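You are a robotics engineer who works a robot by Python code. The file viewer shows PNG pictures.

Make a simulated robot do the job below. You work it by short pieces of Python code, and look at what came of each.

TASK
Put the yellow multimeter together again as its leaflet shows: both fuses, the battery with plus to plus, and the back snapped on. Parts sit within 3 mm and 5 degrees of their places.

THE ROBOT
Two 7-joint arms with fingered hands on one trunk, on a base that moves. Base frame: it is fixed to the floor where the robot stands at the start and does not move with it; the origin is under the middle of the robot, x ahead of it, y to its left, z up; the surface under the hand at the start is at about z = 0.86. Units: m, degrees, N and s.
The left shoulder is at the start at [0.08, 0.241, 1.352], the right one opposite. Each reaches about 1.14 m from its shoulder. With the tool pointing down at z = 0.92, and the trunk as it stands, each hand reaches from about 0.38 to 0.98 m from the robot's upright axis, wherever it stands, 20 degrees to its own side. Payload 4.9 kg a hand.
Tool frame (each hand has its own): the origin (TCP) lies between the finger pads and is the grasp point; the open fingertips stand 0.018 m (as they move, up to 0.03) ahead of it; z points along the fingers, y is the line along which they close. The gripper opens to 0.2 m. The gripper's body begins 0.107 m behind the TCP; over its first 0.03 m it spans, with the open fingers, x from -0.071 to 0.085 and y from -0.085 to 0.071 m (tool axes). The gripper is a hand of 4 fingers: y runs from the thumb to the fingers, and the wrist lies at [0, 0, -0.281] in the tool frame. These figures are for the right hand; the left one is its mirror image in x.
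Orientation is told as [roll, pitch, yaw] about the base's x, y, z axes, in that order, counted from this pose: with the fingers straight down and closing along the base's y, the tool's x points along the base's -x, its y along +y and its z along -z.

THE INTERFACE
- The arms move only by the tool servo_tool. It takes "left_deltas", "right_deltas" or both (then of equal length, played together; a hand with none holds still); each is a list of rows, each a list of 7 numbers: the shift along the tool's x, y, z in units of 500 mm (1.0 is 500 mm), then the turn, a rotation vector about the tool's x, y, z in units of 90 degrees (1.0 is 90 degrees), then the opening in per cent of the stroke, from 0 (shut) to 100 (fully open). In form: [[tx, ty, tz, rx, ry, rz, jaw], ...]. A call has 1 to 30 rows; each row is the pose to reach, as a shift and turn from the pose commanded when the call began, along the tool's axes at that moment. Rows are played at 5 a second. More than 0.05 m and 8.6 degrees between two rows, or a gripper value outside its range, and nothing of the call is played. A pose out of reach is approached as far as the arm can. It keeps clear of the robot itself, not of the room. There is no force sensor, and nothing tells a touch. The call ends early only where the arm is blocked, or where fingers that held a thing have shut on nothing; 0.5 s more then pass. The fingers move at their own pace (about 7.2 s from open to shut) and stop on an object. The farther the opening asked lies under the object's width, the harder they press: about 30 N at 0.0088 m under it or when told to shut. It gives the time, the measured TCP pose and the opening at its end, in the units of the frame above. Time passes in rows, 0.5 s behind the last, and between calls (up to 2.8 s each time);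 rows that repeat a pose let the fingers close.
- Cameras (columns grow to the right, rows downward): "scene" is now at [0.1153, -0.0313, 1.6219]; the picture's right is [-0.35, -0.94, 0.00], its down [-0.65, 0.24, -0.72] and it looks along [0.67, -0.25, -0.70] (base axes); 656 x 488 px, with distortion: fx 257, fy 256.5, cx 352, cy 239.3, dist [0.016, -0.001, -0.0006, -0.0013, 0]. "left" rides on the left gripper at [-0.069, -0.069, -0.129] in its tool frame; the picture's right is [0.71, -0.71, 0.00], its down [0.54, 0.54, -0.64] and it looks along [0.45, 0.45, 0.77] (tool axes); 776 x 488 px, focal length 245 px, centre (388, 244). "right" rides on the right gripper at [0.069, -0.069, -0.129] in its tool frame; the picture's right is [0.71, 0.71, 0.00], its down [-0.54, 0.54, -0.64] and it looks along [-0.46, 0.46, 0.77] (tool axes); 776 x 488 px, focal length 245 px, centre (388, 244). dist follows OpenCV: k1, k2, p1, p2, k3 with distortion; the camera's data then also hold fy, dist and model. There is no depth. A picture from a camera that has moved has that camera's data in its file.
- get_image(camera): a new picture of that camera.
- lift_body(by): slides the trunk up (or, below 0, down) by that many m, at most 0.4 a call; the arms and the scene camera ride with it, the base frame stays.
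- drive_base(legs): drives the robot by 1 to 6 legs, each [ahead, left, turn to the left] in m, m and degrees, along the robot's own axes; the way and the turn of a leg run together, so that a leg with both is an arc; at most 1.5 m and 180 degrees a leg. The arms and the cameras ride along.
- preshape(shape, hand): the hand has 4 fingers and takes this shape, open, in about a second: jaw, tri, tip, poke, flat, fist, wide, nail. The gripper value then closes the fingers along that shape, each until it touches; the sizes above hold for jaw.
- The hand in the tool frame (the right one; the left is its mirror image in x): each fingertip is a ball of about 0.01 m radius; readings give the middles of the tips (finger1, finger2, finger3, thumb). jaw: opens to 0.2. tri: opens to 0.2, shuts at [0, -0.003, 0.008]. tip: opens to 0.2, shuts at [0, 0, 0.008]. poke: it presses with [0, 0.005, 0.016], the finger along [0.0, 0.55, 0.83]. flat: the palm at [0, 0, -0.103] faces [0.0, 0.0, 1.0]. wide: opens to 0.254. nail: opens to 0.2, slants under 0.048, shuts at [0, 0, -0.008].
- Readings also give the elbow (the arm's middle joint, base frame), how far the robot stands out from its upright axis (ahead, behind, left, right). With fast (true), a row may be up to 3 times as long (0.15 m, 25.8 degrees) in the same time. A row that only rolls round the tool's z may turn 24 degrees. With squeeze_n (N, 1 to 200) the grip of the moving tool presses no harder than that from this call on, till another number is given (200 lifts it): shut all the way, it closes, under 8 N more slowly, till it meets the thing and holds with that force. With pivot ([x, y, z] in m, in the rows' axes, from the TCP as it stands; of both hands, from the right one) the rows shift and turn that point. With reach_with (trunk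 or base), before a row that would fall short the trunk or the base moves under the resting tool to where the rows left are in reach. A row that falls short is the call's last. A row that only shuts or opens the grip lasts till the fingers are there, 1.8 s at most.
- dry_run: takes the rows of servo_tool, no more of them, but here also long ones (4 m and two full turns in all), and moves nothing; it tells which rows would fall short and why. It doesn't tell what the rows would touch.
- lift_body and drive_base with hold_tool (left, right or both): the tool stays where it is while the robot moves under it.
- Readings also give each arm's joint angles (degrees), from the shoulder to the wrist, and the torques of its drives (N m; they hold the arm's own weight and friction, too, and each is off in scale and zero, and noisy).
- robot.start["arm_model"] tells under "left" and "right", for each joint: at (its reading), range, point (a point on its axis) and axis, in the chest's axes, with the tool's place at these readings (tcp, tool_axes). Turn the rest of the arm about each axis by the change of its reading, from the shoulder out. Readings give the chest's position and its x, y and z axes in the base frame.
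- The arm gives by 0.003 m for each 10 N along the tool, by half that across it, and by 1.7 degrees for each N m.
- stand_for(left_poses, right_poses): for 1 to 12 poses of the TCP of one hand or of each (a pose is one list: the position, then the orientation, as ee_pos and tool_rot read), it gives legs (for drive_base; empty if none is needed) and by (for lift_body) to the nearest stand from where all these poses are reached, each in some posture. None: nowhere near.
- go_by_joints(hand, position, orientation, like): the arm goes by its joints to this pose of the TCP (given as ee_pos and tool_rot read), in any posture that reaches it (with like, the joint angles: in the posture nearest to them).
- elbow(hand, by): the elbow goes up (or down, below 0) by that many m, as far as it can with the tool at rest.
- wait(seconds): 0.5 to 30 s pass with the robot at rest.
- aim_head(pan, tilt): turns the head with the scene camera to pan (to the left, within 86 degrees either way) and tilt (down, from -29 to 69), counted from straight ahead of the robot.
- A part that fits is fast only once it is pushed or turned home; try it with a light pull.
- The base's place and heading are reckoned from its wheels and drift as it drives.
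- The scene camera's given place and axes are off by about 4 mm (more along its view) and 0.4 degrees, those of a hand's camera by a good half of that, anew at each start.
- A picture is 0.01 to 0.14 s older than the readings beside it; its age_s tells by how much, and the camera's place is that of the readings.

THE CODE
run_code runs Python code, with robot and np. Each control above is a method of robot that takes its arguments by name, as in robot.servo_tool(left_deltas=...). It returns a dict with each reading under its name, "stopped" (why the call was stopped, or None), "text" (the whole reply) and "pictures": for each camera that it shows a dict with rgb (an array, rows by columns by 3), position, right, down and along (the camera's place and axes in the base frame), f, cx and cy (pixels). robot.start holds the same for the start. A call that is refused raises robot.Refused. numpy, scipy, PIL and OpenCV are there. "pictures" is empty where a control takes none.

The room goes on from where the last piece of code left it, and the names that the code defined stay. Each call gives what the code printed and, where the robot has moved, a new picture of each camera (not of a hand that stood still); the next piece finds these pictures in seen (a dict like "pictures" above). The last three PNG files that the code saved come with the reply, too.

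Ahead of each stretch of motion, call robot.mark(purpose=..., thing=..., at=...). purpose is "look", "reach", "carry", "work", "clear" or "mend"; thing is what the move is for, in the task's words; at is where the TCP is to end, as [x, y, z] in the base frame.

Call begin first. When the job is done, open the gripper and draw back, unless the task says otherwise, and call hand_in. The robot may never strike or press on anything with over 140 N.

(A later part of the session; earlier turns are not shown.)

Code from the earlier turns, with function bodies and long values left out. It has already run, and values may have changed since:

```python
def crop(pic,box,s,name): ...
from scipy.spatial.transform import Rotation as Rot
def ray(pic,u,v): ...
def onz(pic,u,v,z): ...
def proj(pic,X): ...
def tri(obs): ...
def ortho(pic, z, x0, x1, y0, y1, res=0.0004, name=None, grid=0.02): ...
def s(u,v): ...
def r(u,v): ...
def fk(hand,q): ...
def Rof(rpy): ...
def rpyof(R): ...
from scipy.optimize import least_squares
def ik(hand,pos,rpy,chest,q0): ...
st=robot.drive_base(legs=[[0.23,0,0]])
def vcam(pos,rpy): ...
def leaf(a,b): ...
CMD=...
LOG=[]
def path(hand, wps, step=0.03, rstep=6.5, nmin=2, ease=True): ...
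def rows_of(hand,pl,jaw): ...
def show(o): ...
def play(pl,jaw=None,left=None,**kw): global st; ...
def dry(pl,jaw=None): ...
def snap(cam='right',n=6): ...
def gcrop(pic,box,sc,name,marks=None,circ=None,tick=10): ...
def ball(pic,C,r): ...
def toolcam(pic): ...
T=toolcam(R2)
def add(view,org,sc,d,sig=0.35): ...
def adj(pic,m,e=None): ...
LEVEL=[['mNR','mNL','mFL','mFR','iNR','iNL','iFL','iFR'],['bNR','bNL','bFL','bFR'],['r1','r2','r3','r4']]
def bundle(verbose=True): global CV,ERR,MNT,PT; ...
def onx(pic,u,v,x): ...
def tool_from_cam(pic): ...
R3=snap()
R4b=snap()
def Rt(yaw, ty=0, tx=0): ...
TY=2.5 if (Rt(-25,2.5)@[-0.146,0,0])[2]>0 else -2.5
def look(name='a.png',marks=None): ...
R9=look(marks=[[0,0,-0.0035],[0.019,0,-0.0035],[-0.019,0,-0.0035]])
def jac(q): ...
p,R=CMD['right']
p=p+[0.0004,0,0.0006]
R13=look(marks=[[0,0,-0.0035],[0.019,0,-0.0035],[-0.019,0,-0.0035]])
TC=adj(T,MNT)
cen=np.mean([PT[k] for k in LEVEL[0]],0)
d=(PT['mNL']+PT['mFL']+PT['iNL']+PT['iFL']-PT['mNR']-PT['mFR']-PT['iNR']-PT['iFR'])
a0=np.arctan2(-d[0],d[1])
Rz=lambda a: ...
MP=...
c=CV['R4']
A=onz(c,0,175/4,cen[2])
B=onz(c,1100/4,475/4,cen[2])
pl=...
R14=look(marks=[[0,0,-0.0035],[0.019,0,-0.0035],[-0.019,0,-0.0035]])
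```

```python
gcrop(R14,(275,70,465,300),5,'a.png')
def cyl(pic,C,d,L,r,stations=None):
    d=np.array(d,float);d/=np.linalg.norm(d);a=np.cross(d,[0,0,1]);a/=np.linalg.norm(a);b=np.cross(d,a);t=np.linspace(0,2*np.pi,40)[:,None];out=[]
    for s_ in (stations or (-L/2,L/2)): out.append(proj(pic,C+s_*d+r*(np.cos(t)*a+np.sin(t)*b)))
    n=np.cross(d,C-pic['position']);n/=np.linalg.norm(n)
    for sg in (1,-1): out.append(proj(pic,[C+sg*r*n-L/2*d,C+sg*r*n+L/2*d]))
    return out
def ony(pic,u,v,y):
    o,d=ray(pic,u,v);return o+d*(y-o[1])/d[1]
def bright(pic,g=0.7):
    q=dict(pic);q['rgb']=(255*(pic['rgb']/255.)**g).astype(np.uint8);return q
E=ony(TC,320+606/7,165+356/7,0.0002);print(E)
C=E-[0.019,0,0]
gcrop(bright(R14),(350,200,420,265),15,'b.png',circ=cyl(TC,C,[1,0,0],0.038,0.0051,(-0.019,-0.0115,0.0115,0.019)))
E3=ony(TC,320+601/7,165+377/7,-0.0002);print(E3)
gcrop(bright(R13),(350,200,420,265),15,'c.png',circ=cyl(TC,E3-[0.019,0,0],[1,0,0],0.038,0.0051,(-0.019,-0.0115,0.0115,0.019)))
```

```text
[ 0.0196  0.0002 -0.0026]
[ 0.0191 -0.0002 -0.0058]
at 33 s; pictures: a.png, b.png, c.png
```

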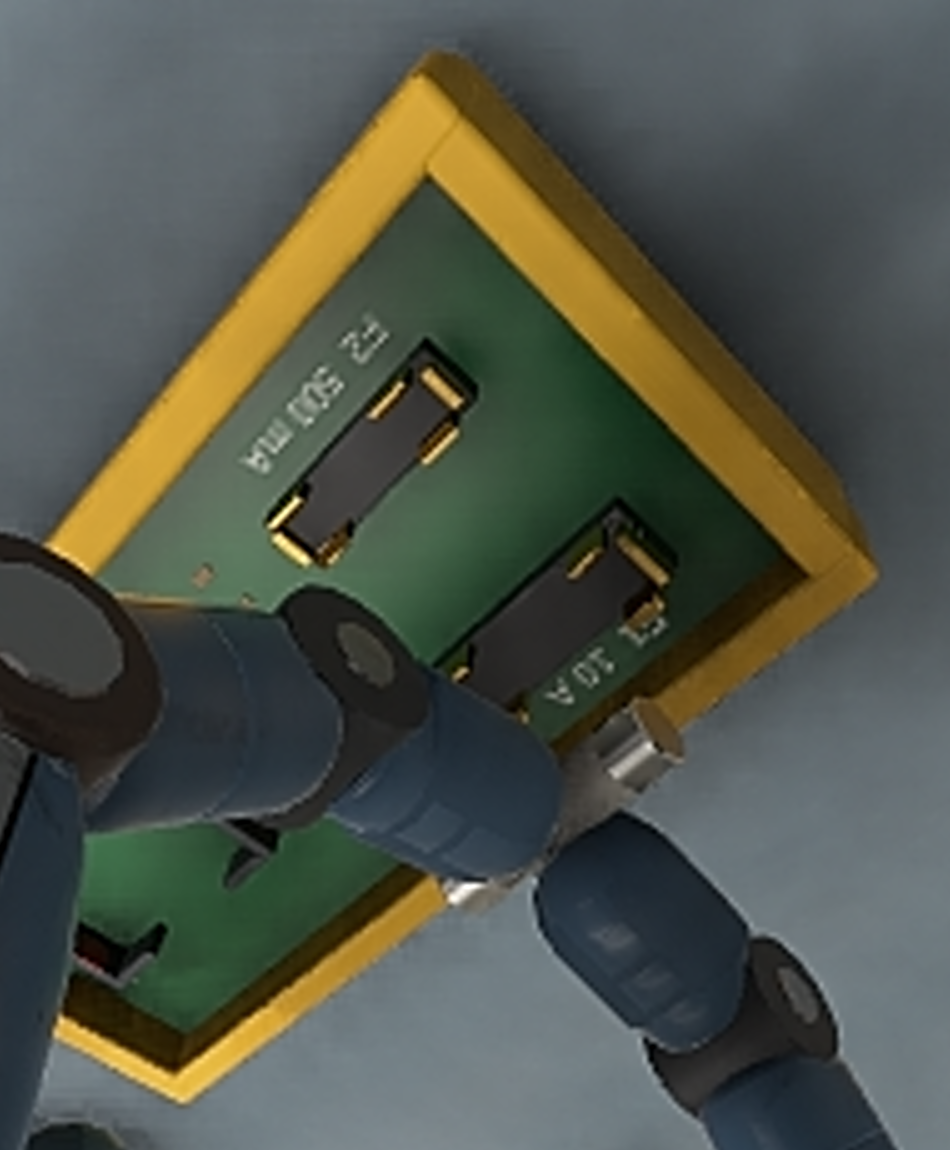

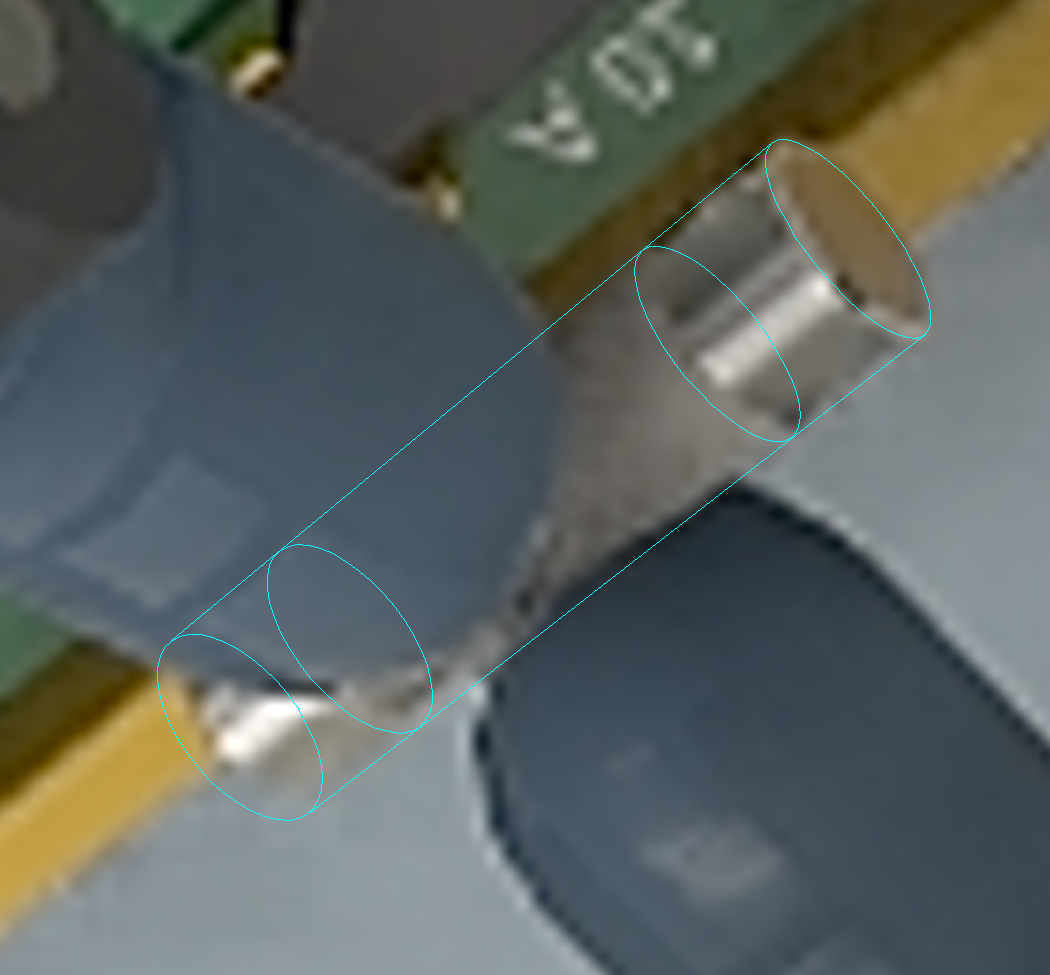

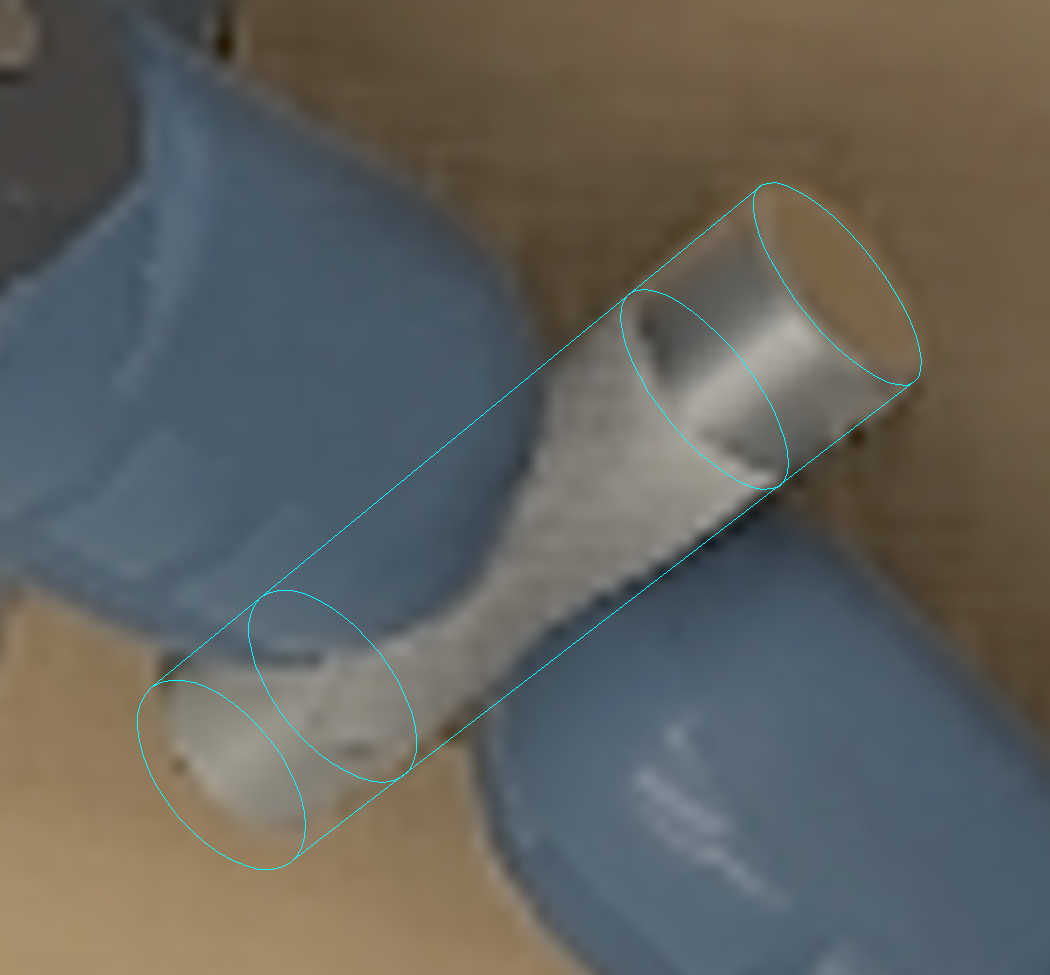

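```python
MM={k:np.array(v)/1000 for k,v in dict(iNR=(-37.75,-86.4,0),iNL=(-37.75,86.4,0),iFL=(37.75,86.4,0),iFR=(37.75,-86.4,0),mNR=(-45.55,-94.4,0),mNL=(-45.55,94.4,0),mFL=(45.55,94.4,0),mFR=(45.55,-94.4,0),
 F1a=(18.9,29.4,-1),F1b=(18.9,70.2,-1),F2a=(-18.9,32.4,-2.9),F2b=(-18.9,67.2,-2.9),hA=(-15.8,-74,-2.4),hB=(15.8,-74,-2.4),hC=(-15.8,-19.8,-2.4),hD=(15.8,-19.8,-2.4),
 r1=(-24.8,-6,-10),r2=(-24.8,14,-10),r3=(24.8,-6,-10),r4=(24.8,14,-10),chip=(0,4.9,-10),plus=(17.6,-79.6,-10.4)).items()}
def toolpose(o,pic):
    pc,Rc=tool_from_cam(pic);pc=pc+Rc@np.array([0.0002,0,0.0015])
    Rm=Rot.from_matrix([Rc@Rot.from_rotvec(np.radians([0.03,0,0.09])).as_matrix(),Rof(o['right_tool_rot'])]).mean().as_matrix()
    return (pc+np.array(o['right_ee_pos']))/2,Rm
def wcam(o,pic):
    p,R=toolpose(o,pic);q=dict(pic);q.update(position=p+R@TC['position'],right=R@TC['right'],down=R@TC['down'],along=R@TC['along'],tp=p,tR=R);return q
def fitmeter(c,org,sc,d,zprior=(0.8925,0.002)):
    ks=list(d);uv=np.array([d[k] for k in ks])/sc+org;M=np.array([MM[k] for k in ks])
    f=lambda x:np.r_[(proj(c,x[:3]+M@Rz(x[3]).T)-uv).ravel()/0.4,(x[2]-zprior[0])/zprior[1]]
    so=least_squares(f,[0.6425,-0.4,0.893,0.06],x_scale=0.001)
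    print('meter',so.x[:3],np.degrees(so.x[3]).round(2),'sd',np.sqrt(np.diag(np.linalg.inv(so.jac.T@so.jac))),'res',(so.fun[:-1]*0.4).round(1));return so.x
W14=wcam(st,R14);print(W14['tp'],rpyof(W14['tR']))
MX=fitmeter(W14,(275,70),5,dict(iNL=(428,173),iFL=(811,576),iFR=(179,1072),mFL=(880,576),mFR=(184,1107),F2a=(291,549),F2b=(443,388),F1b=(643,561),r2=(202,575),hB=(122,990)))
A=ony(TC,350+848/15,200+238/15,0.0002);B=ony(TC,350+258/15,200+708/15,0.0002);print(A,B,(A+B)/2,np.linalg.norm(A-B))
mw=lambda v:MX[:3]+Rz(MX[3])@(np.array(v)/1000)
print('F1',mw([18.9,49.8,0]))
print('table?',[onz(W14,275+440/5,70+50/5,z) for z in (0.86,0.865)],mw([-45.55,94.4,0]))
```

```text
[ 0.6587 -0.349   0.9331] [ -0.0638  -2.4645 -86.6426]
meter [ 0.6417 -0.4006  0.893 ] 3.4 sd [0.0001 0.0002 0.0003 0.0015] res [-0.1  0.4 -0.6 -0.2 -0.8  0.4  0.6 -0.2  0.2 -0.3  0.3 -0.  -0.1 -0.1
  0.1 -0.5  0.4  0.4 -0.2 -0. ]
[ 0.0196  0.0002 -0.0026] [-0.0172  0.0002 -0.0023] [ 0.0012  0.0002 -0.0024] 0.0367941609897545
F1 [ 0.6576 -0.3498  0.893 ]
table? [array([ 0.5919, -0.3121,  0.86  ]), array([ 0.5918, -0.3112,  0.865 ])] [ 0.5906 -0.3091  0.893 ]
at 33 s; pictures: none, as the robot has not moved
```

```python
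def place_pose(Cw,head,Ct,dt,ty,tx):
    yaw=head
    for _ in range(3):
        R=Rt(yaw,ty,tx);d=-R@np.array(dt);yaw+=head-np.degrees(np.arctan2(d[1],d[0]))
    R=Rt(yaw,ty,tx);return np.array(Cw)-R@np.array(Ct),R
head=np.degrees(MX[3])-90
p,R=place_pose(mw([18.9,49.8,8]),head+0.2,[0.0011,0.0002,-0.002],[1,-0.02,-0.045],-5.5,-6)
print(p,rpyof(R),R@[0,0.013,0])
o=play(path('right',[(p,R)],nmin=5))
R15=look('b.png');W15=wcam(st,R15);print(W15['tp'],rpyof(W15['tR']))
gcrop(bright(R15),(275,90,475,320),5,'a.png',marks=proj(W15,[MX[:3]+Rz(MX[3])@v for v in MM.values()]))
gcrop(bright(R15),(350,190,425,260),14,'b.png',circ=cyl(W15,mw([18.9,49.8,8]),Rz(MX[3])@[0,1,0],0.038,0.0051))
```

```text
[ 0.6577 -0.3511  0.8991] [  6.     -5.5   -87.807] [0.0129 0.0006 0.0014]
t 34.6 stopped None | cmd [ 0.6577 -0.3511  0.8991] [  6.   -5.5 -87.8] | meas [0.6575, -0.3525, 0.8983] [6.3, -5.5, -88.1] w 0.0041
  tips [[0.1212, 0.0001, 0.0045], [0.0005, 0.0129, -0.0081], [-0.1227, 0.0012, 0.0045], [-0.0001, -0.0104, -0.008]]
  q [87.0, 69.5, -112.3, 140.5, 51.8, -93.3, 54.4] tau [-0.61, 20.11, 8.87, 7.04, 0.1, -0.47, -0.13] chest [0.2316, -0.0023, 1.3519]
  tcp by cam [ 0.6574 -0.3521  0.8991] [  6.2633  -5.5258 -87.9901]
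[ 0.6575 -0.3522  0.8979] [  6.271  -5.508 -88.09 ]
at 35 s; pictures: scene, right, a.png, b.png
```

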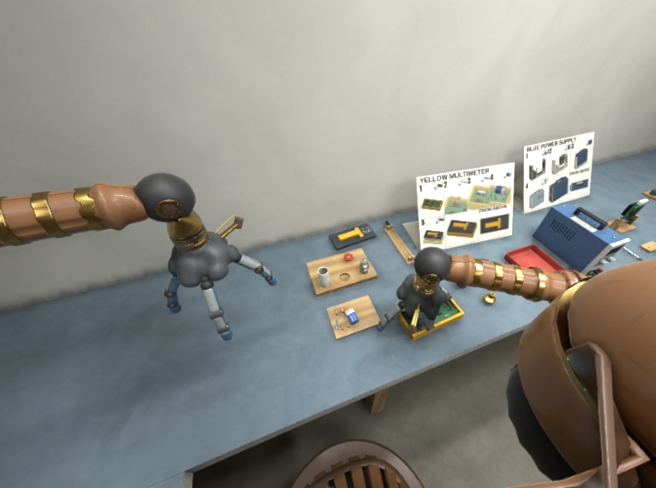

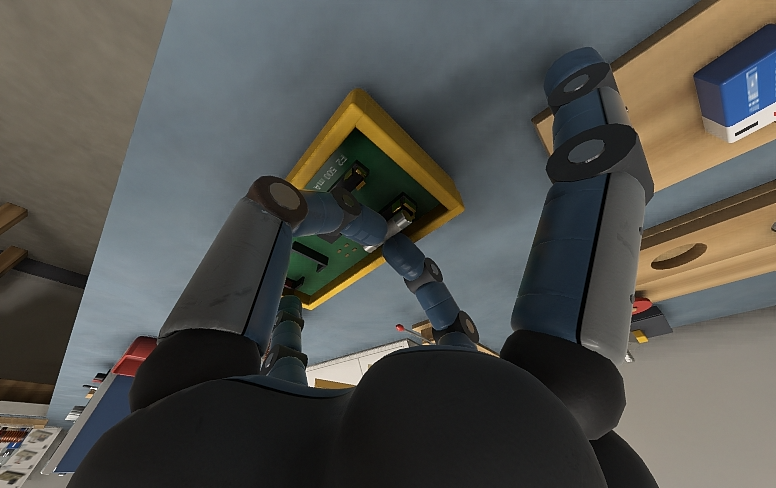

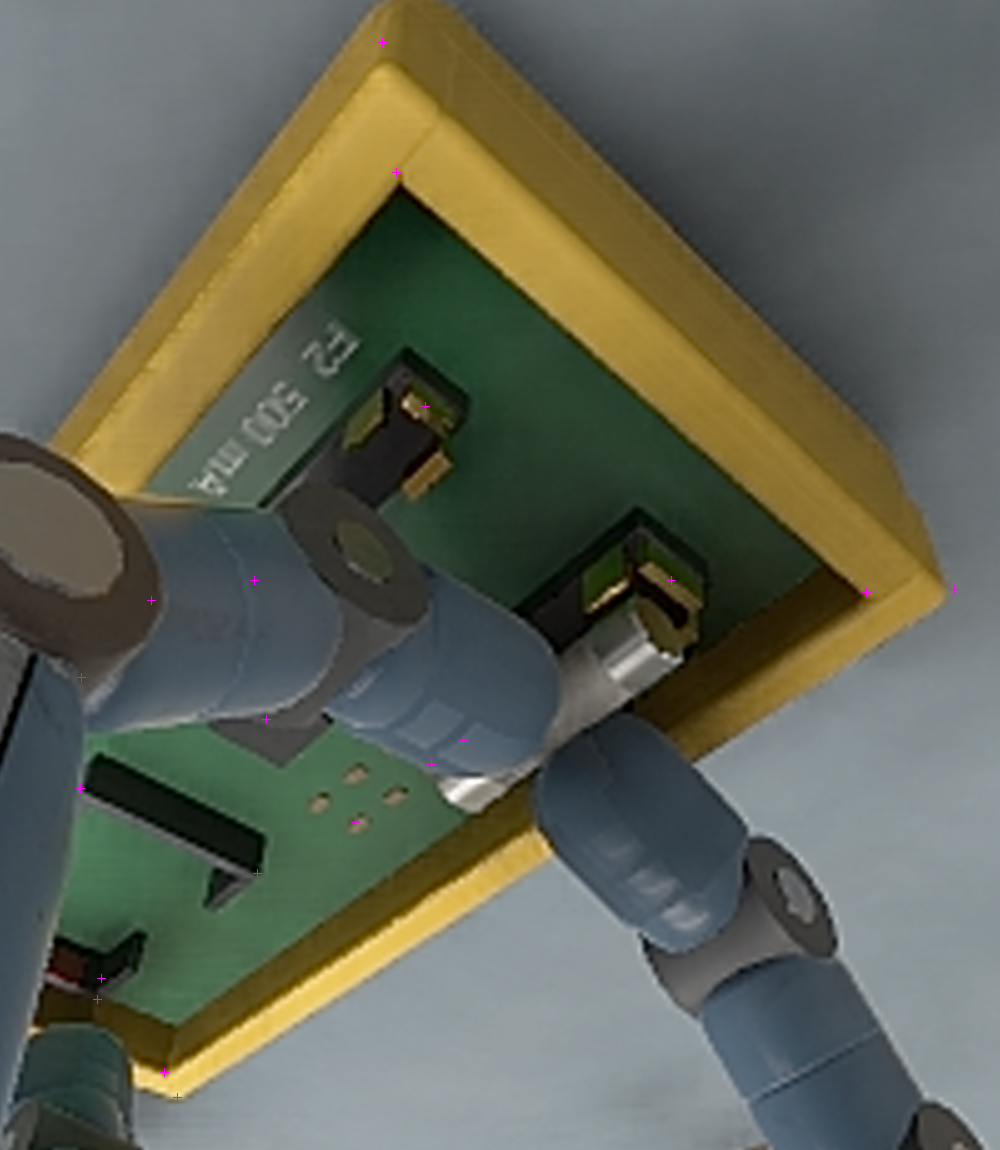

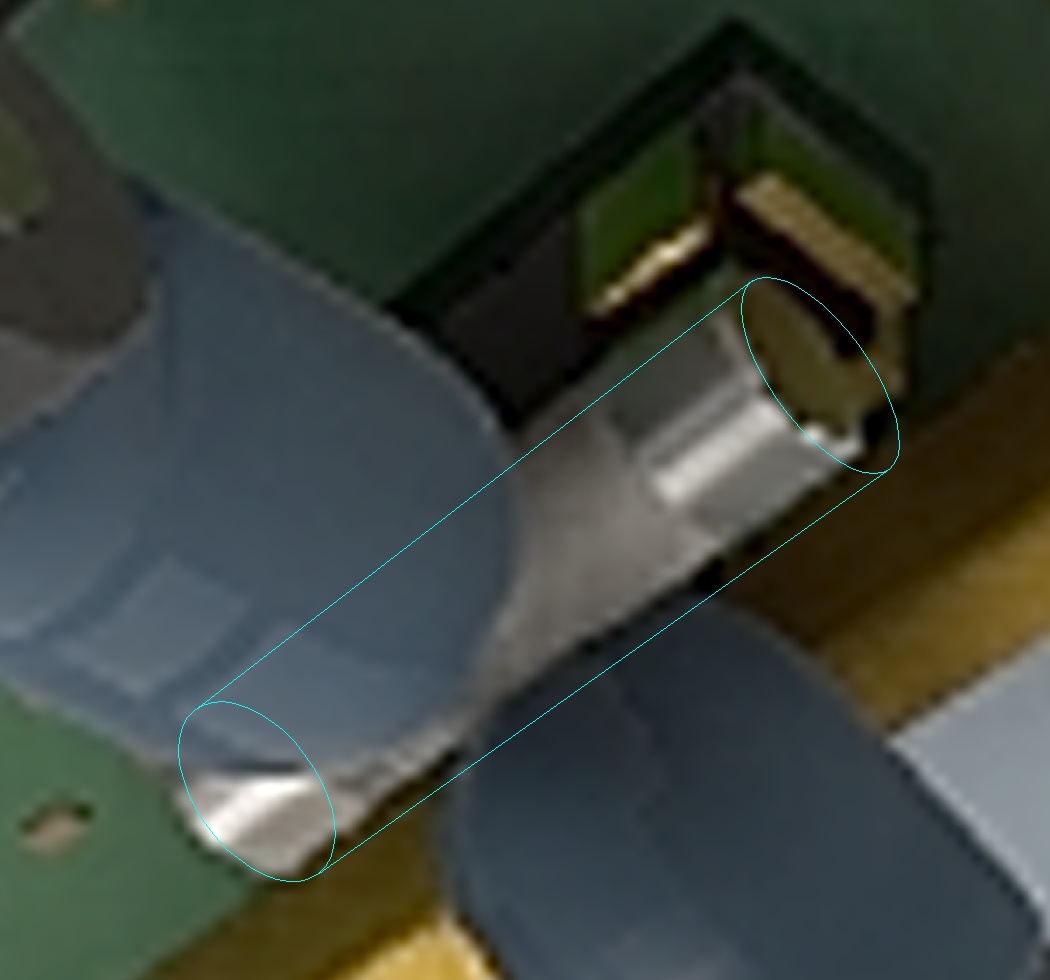

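```python
p,R=CMD['right']
o=play([(p+[0.0001,0.0009,-0.001],R),(p+[0.0001,0.0009,-0.003],R),(p+[0.0001,0.0009,-0.0055],R)])
def look2(target=None,L=0.038,r=0.0051,box=(345,195,425,270)):
    pic=snap();W=wcam(st,pic);print('  tool',W['tp'],rpyof(W['tR']))
    gcrop(bright(pic),(275,85,495,325),4.5,'a.png',marks=proj(W,[MX[:3]+Rz(MX[3])@v for v in MM.values()]))
    gcrop(bright(pic),box,13,'b.png',circ=None if target is None else cyl(W,mw(target),Rz(MX[3])@[0,1,0],L,r))
    return W
W16=look2([18.9,49.8,1])
```

```text
t 35.4 stopped None | cmd [ 0.6578 -0.3502  0.8936] [  6.   -5.5 -87.8] | meas [0.6593, -0.3519, 0.8961] [6.3, -5.5, -88.0] w 0.0045
  tips [[0.1212, 0.0001, 0.0045], [-0.0001, 0.0105, -0.0085], [-0.1227, 0.0012, 0.0045], [0.0002, -0.0118, -0.0075]]
  q [86.8, 69.4, -112.5, 140.1, 51.6, -93.1, 54.1] tau [-0.91, 19.28, 7.79, 5.37, 0.01, -0.14, -0.11] chest [0.2299, -0.0012, 1.3519]
  tool [ 0.6588 -0.3517  0.8955] [  6.2626  -5.4974 -88.0137]
at 35 s; pictures: scene, a.png, b.png
```

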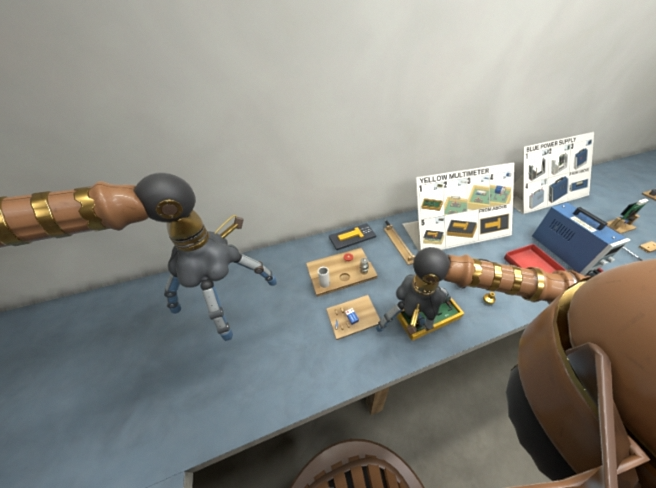

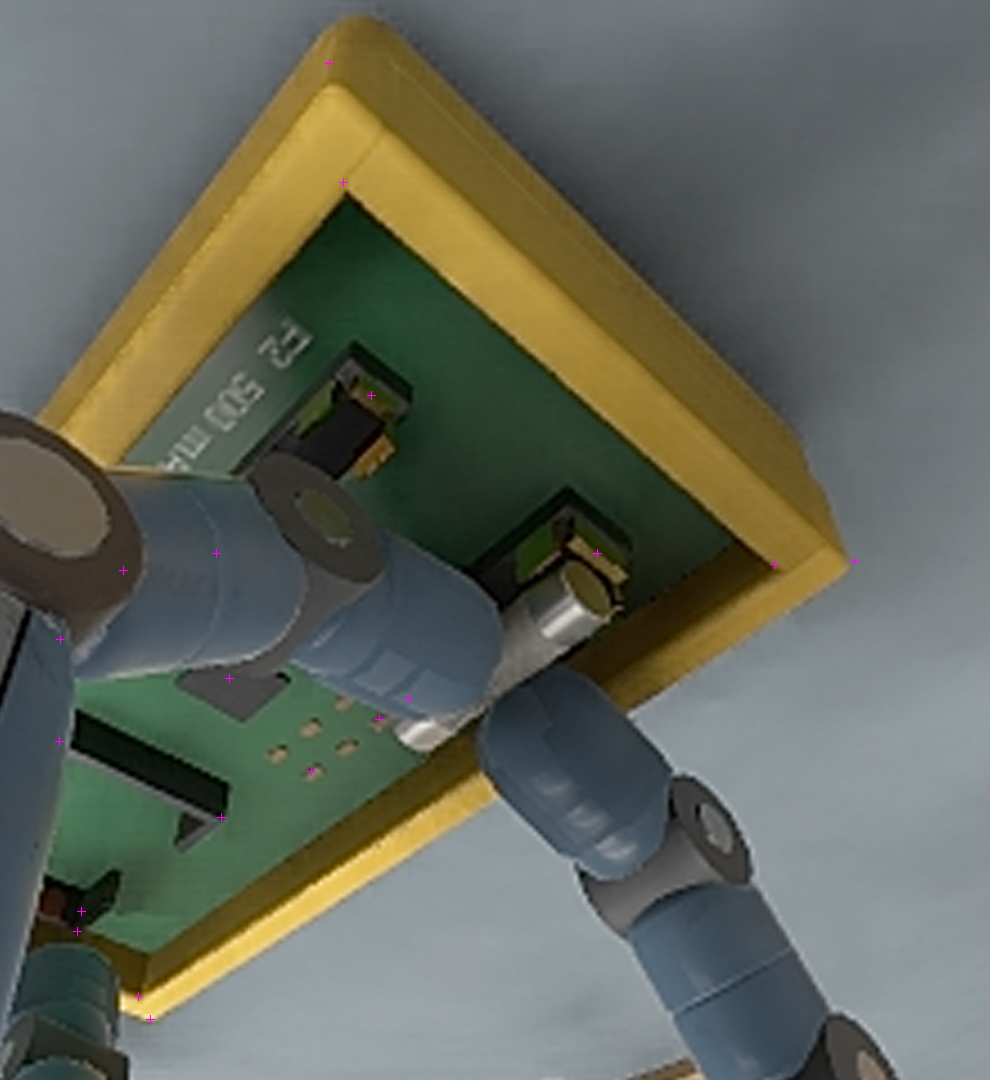

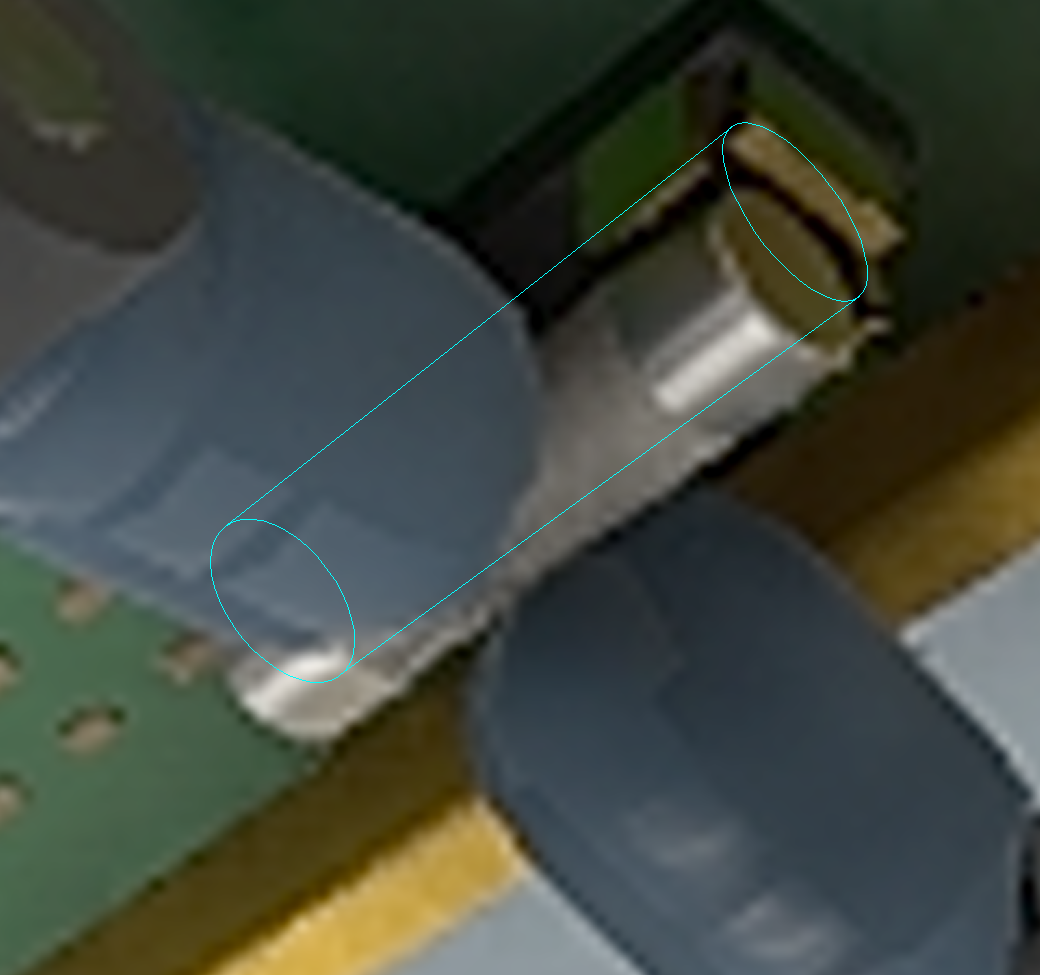

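```python
W16b=wcam(st,snap());print(W16b['tp'],np.abs(W16b['rgb'].astype(int)-W16['rgb'])[90:300,300:470].mean())
W4=wcam(LOG[2][2],R4b);W9=wcam(LOG[8][2],R9);W13=wcam(LOG[12][2],R13)
tom=lambda X:(Rz(MX[3]).T@(X-MX[:3])*1000).round(1)
for nm,ob in [('F1b',[(W4,891/4,165/4),(W14,275+643/5,70+561/5),(W15,350+828/14,190+245/14)]),('near clip',[(W4,815/4,72/4),(W14,275+585/5,70+562/5),(W15,350+652/14,190+270/14)]),('far clip',[(W4,838/4,225/4),(W14,275+651/5,70+618/5)]),('iFL',[(W4,1051/4,398/4),(W14,275+811/5,70+576/5),(W15,275+866/5,90+597/5)])]:
    X,e=tri(ob);print(nm,tom(X),e)
for y in (-0.0015,-0.0005,0.0005):
    A=ony(TC,345+790/13,195+272/13,y);B=ony(TC,345+292/13,195+655/13,y+0.001)
    print(y,A,B,np.linalg.norm(A-B).round(4),tom(W16['tp']+W16['tR']@A),tom(W16['tp']+W16['tR']@B))
print([tom(W16['tp']+W16['tR']@np.array(t)) for t in st['right_fingertips']])
def force(o,ref):
    J=jac(o['right_joint angles']);dt=np.array(o['right_joint torques'])-np.array(ref['right_joint torques']);w=np.array([1,1,1,1,2.5,2.5,0])
    return -np.linalg.lstsq(J.T*w[:,None],dt*w,rcond=None)[0].round(1)
print(force(st,LOG[-2][2]))
gcrop(bright(R9),(50,0,230,80),7,'a.png')
gcrop(bright(R3),(240,95,325,190),11,'b.png')
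gcrop(bright(W16b),(345,190,425,265),13,'c.png')
```

```text
[ 0.6588 -0.3517  0.8955] 1.3867693744164333
F1b [19.3 70.3 -1. ] [0.0012, 0.0004, 0.0009]
near clip [12.7 64.9  1.3] [0.0012, 0.0007, 0.0008]
far clip [26.8 64.6 -0.9] [0.0004, 0.0004]
iFL [38.5 86.7 -0.6] [0.0011, 0.0002, 0.0009]
-0.0015 [ 0.0203 -0.0015 -0.0052] [-0.0162 -0.0005 -0.0018] 0.0367 [18.4 68.5  5.5] [18.9 31.8  5.7]
-0.0005 [ 0.0195 -0.0005 -0.0033] [-0.0175  0.0005  0.0001] 0.0372 [19.6 67.5  3.8] [20.  30.4  4. ]
0.0005 [ 0.0187  0.0005 -0.0014] [-0.0188  0.0015  0.002 ] 0.0377 [20.8 66.6  2.1] [21.2 28.9  2.4]
[array([ 23.5, 168. , -13.6]), array([29.5, 48.4, 12. ]), array([ 18.6, -74.7,   9.9]), array([ 7.4, 48.9,  8.6])]
[-1.8 -0.1  6. ]
at 35 s; pictures: a.png, b.png, c.png
```

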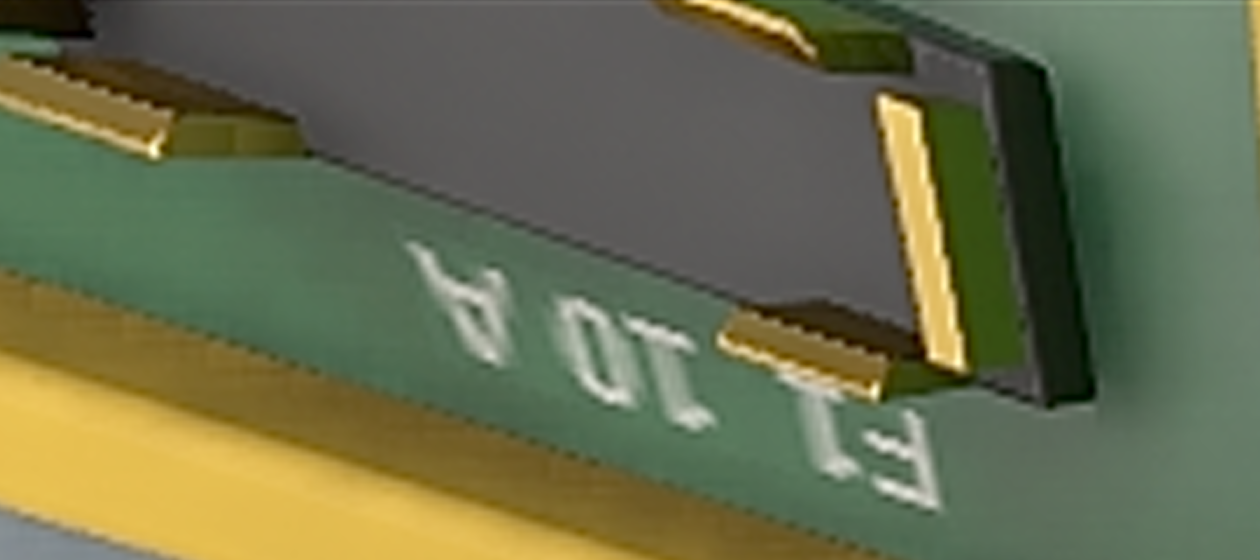

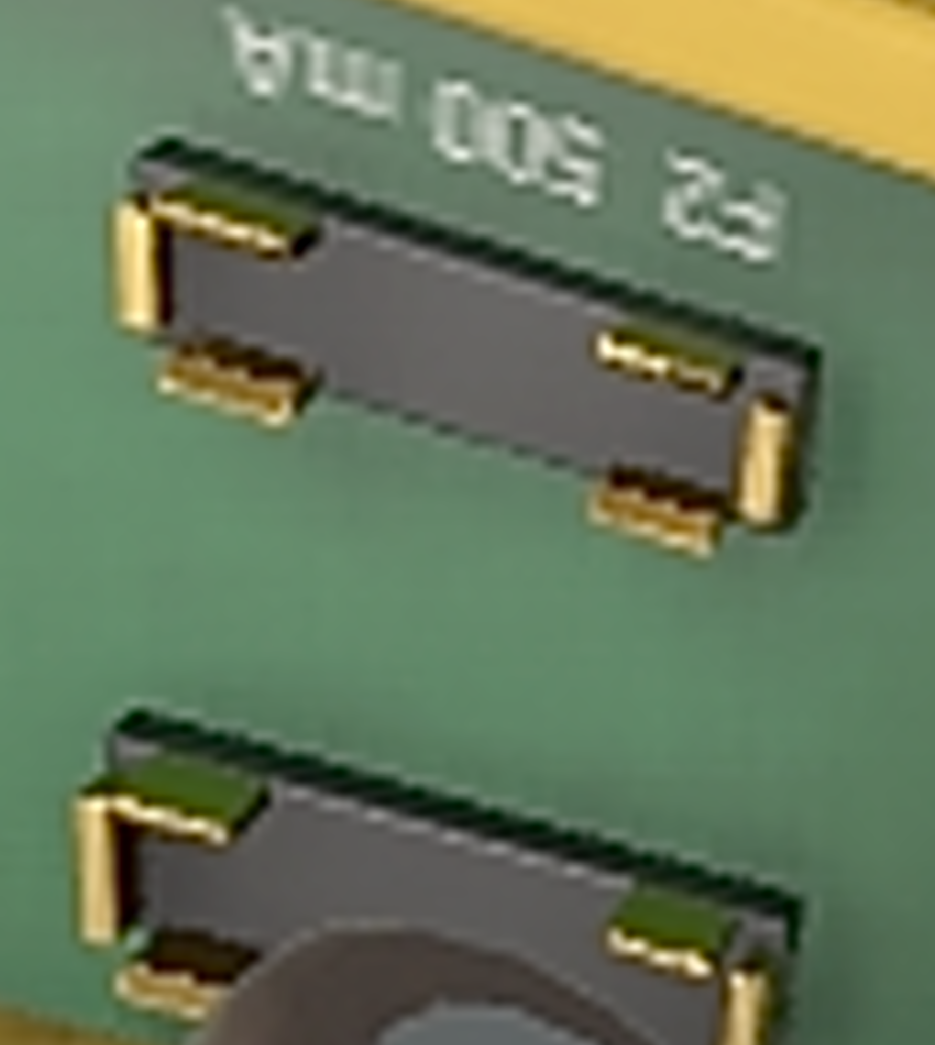

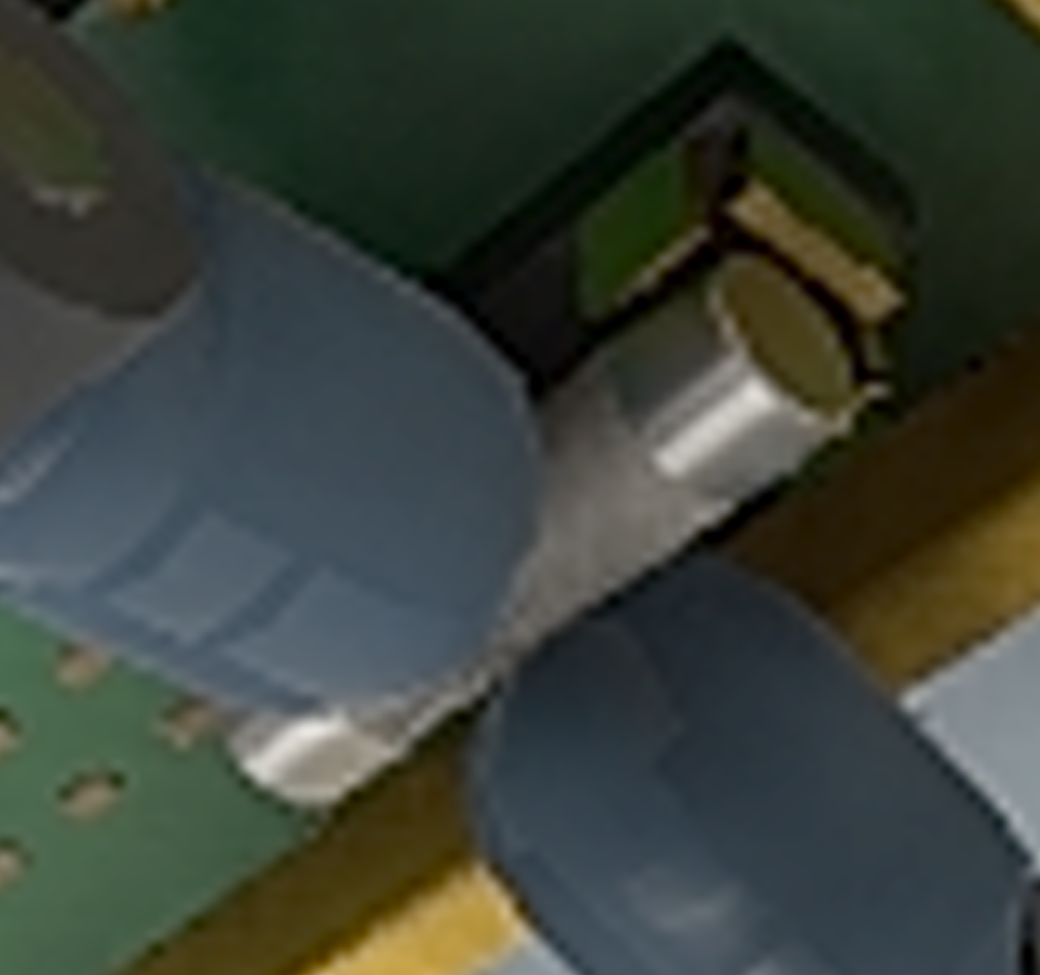

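```python
p,R=CMD['right']
o=play([(p+[-0.0004,0.0005,0.0025],R),(p+[-0.0006,0.0013,0.0022],R),(p+[-0.0006,0.0013,0.001],R),(p+[-0.0006,0.0013,-0.0003],R)])
W17=look2([18.9,49.8,1]);print(force(st,LOG[-3][2]))
```

```text
t 36.4 stopped None | cmd [ 0.6572 -0.3489  0.8933] [  6.   -5.5 -87.8] | meas [0.6587, -0.3505, 0.8939] [6.3, -5.5, -88.0] w 0.0046
  tips [[0.1212, 0.0001, 0.0045], [-0.0001, 0.0105, -0.0085], [-0.1227, 0.0012, 0.0045], [0.0002, -0.0118, -0.0075]]
  q [86.7, 69.2, -112.7, 140.0, 51.3, -93.2, 54.3] tau [-1.55, 19.09, 7.07, 6.15, 0.41, 0.33, -0.13] chest [0.23, -0.0015, 1.3519]
  tool [ 0.6586 -0.3503  0.8941] [  6.2329  -5.4616 -87.9918]
[-1.3 -1.9  6.2]
at 36 s; pictures: scene, a.png, b.png
```

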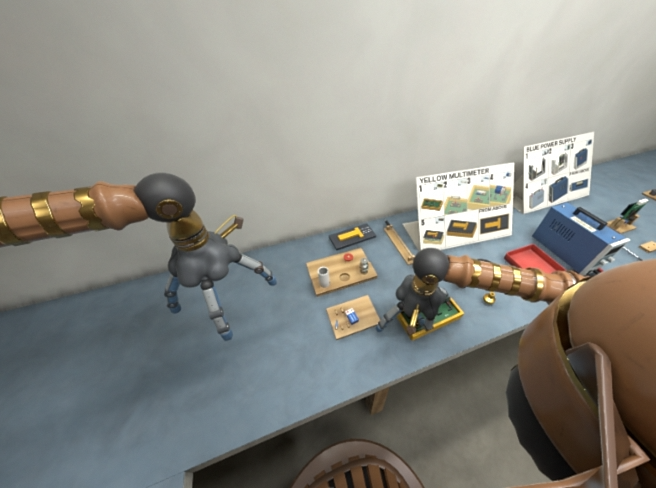

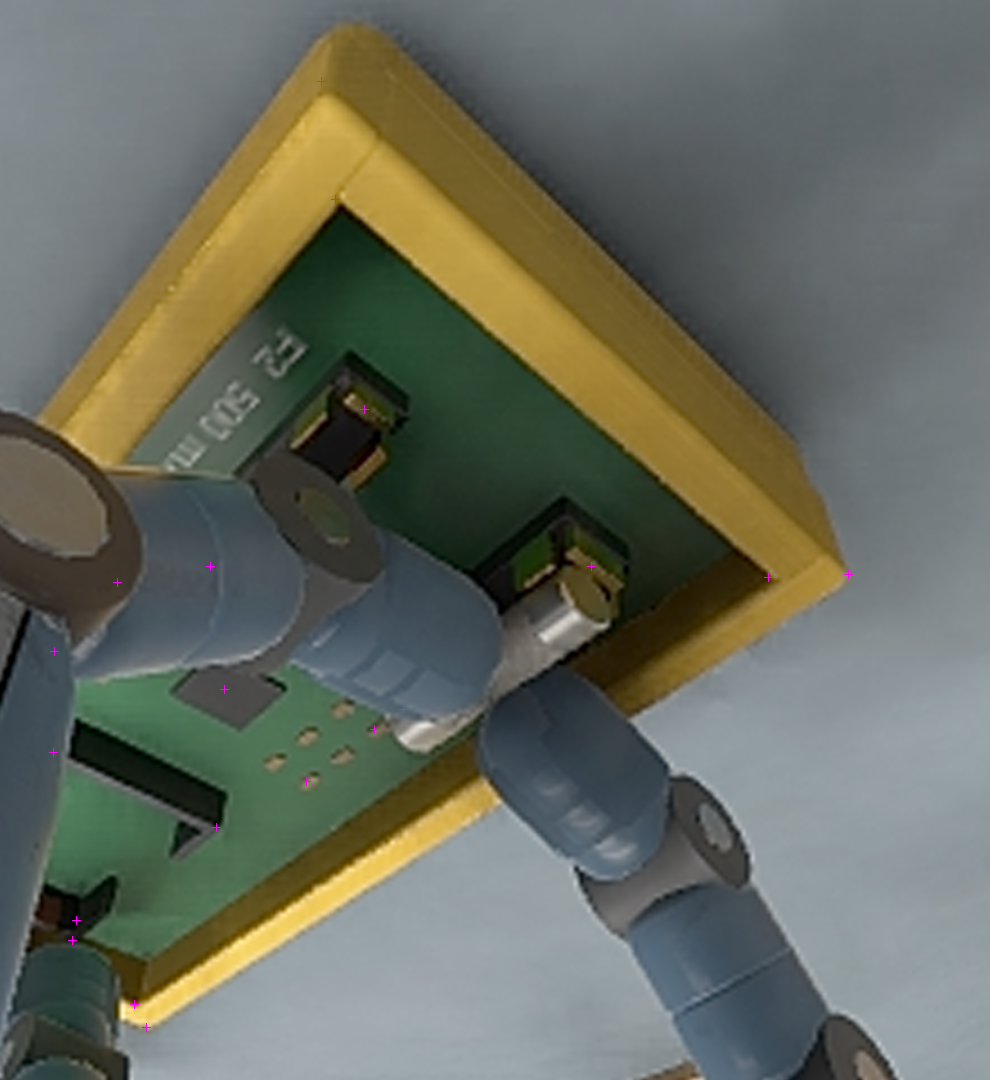

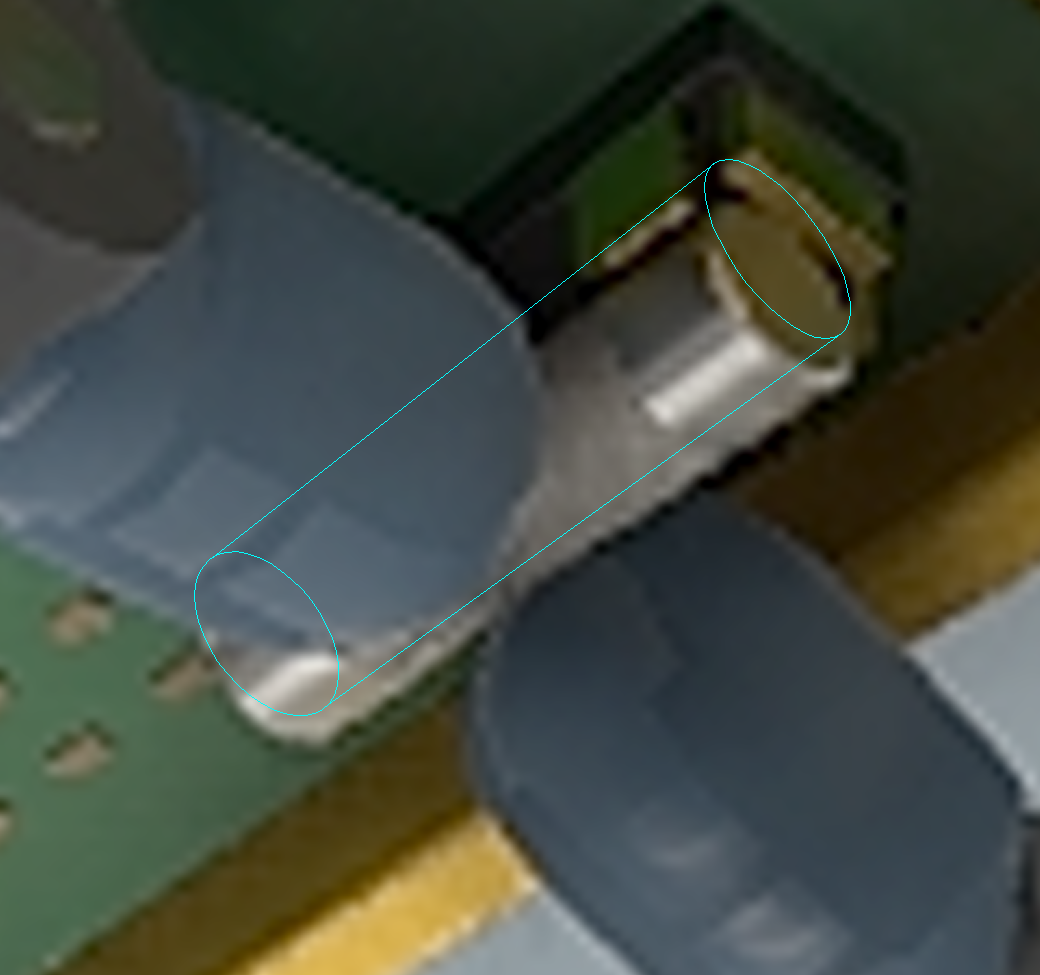

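```python
p,R=CMD['right']
robot.mark(purpose='work',thing='white 10 A fuse (press into clips F1)',at=[0.6576,-0.3498,0.894])
o=play([(p+[0,0,0.0015],R),(p+[0,0,0.0015],R),(p+[0,0,0.006],R),(p+[0,-0.0005,0.014],Rt(-87,-5,-3))],[0,9,9,9])
W18=look2([18.9,49.8,-2.7]);print(force(st,LOG[-4][2]))
```

```text
t 38.5 stopped None | cmd [ 0.6572 -0.3494  0.9073] [  3.  -5. -87.] | meas [0.6582, -0.3518, 0.9055] [2.9, -5.0, -86.9] w 0.0175
  tips [[0.1412, 0.0001, -0.0092], [-0.0001, 0.0197, -0.0085], [-0.1457, -0.0001, -0.0133], [0.0002, -0.0176, -0.0079]]
  q [85.3, 70.0, -109.8, 139.1, 56.7, -95.0, 53.1] tau [-1.17, 20.68, 10.14, 6.2, 0.04, -0.41, -0.16] chest [0.2312, -0.003, 1.3512]
  tool [ 0.6575 -0.3519  0.9054] [  2.9883  -4.9967 -87.0159]
[-1.   0.3 -1.2]
at 38 s; pictures: scene, right, a.png, b.png
```

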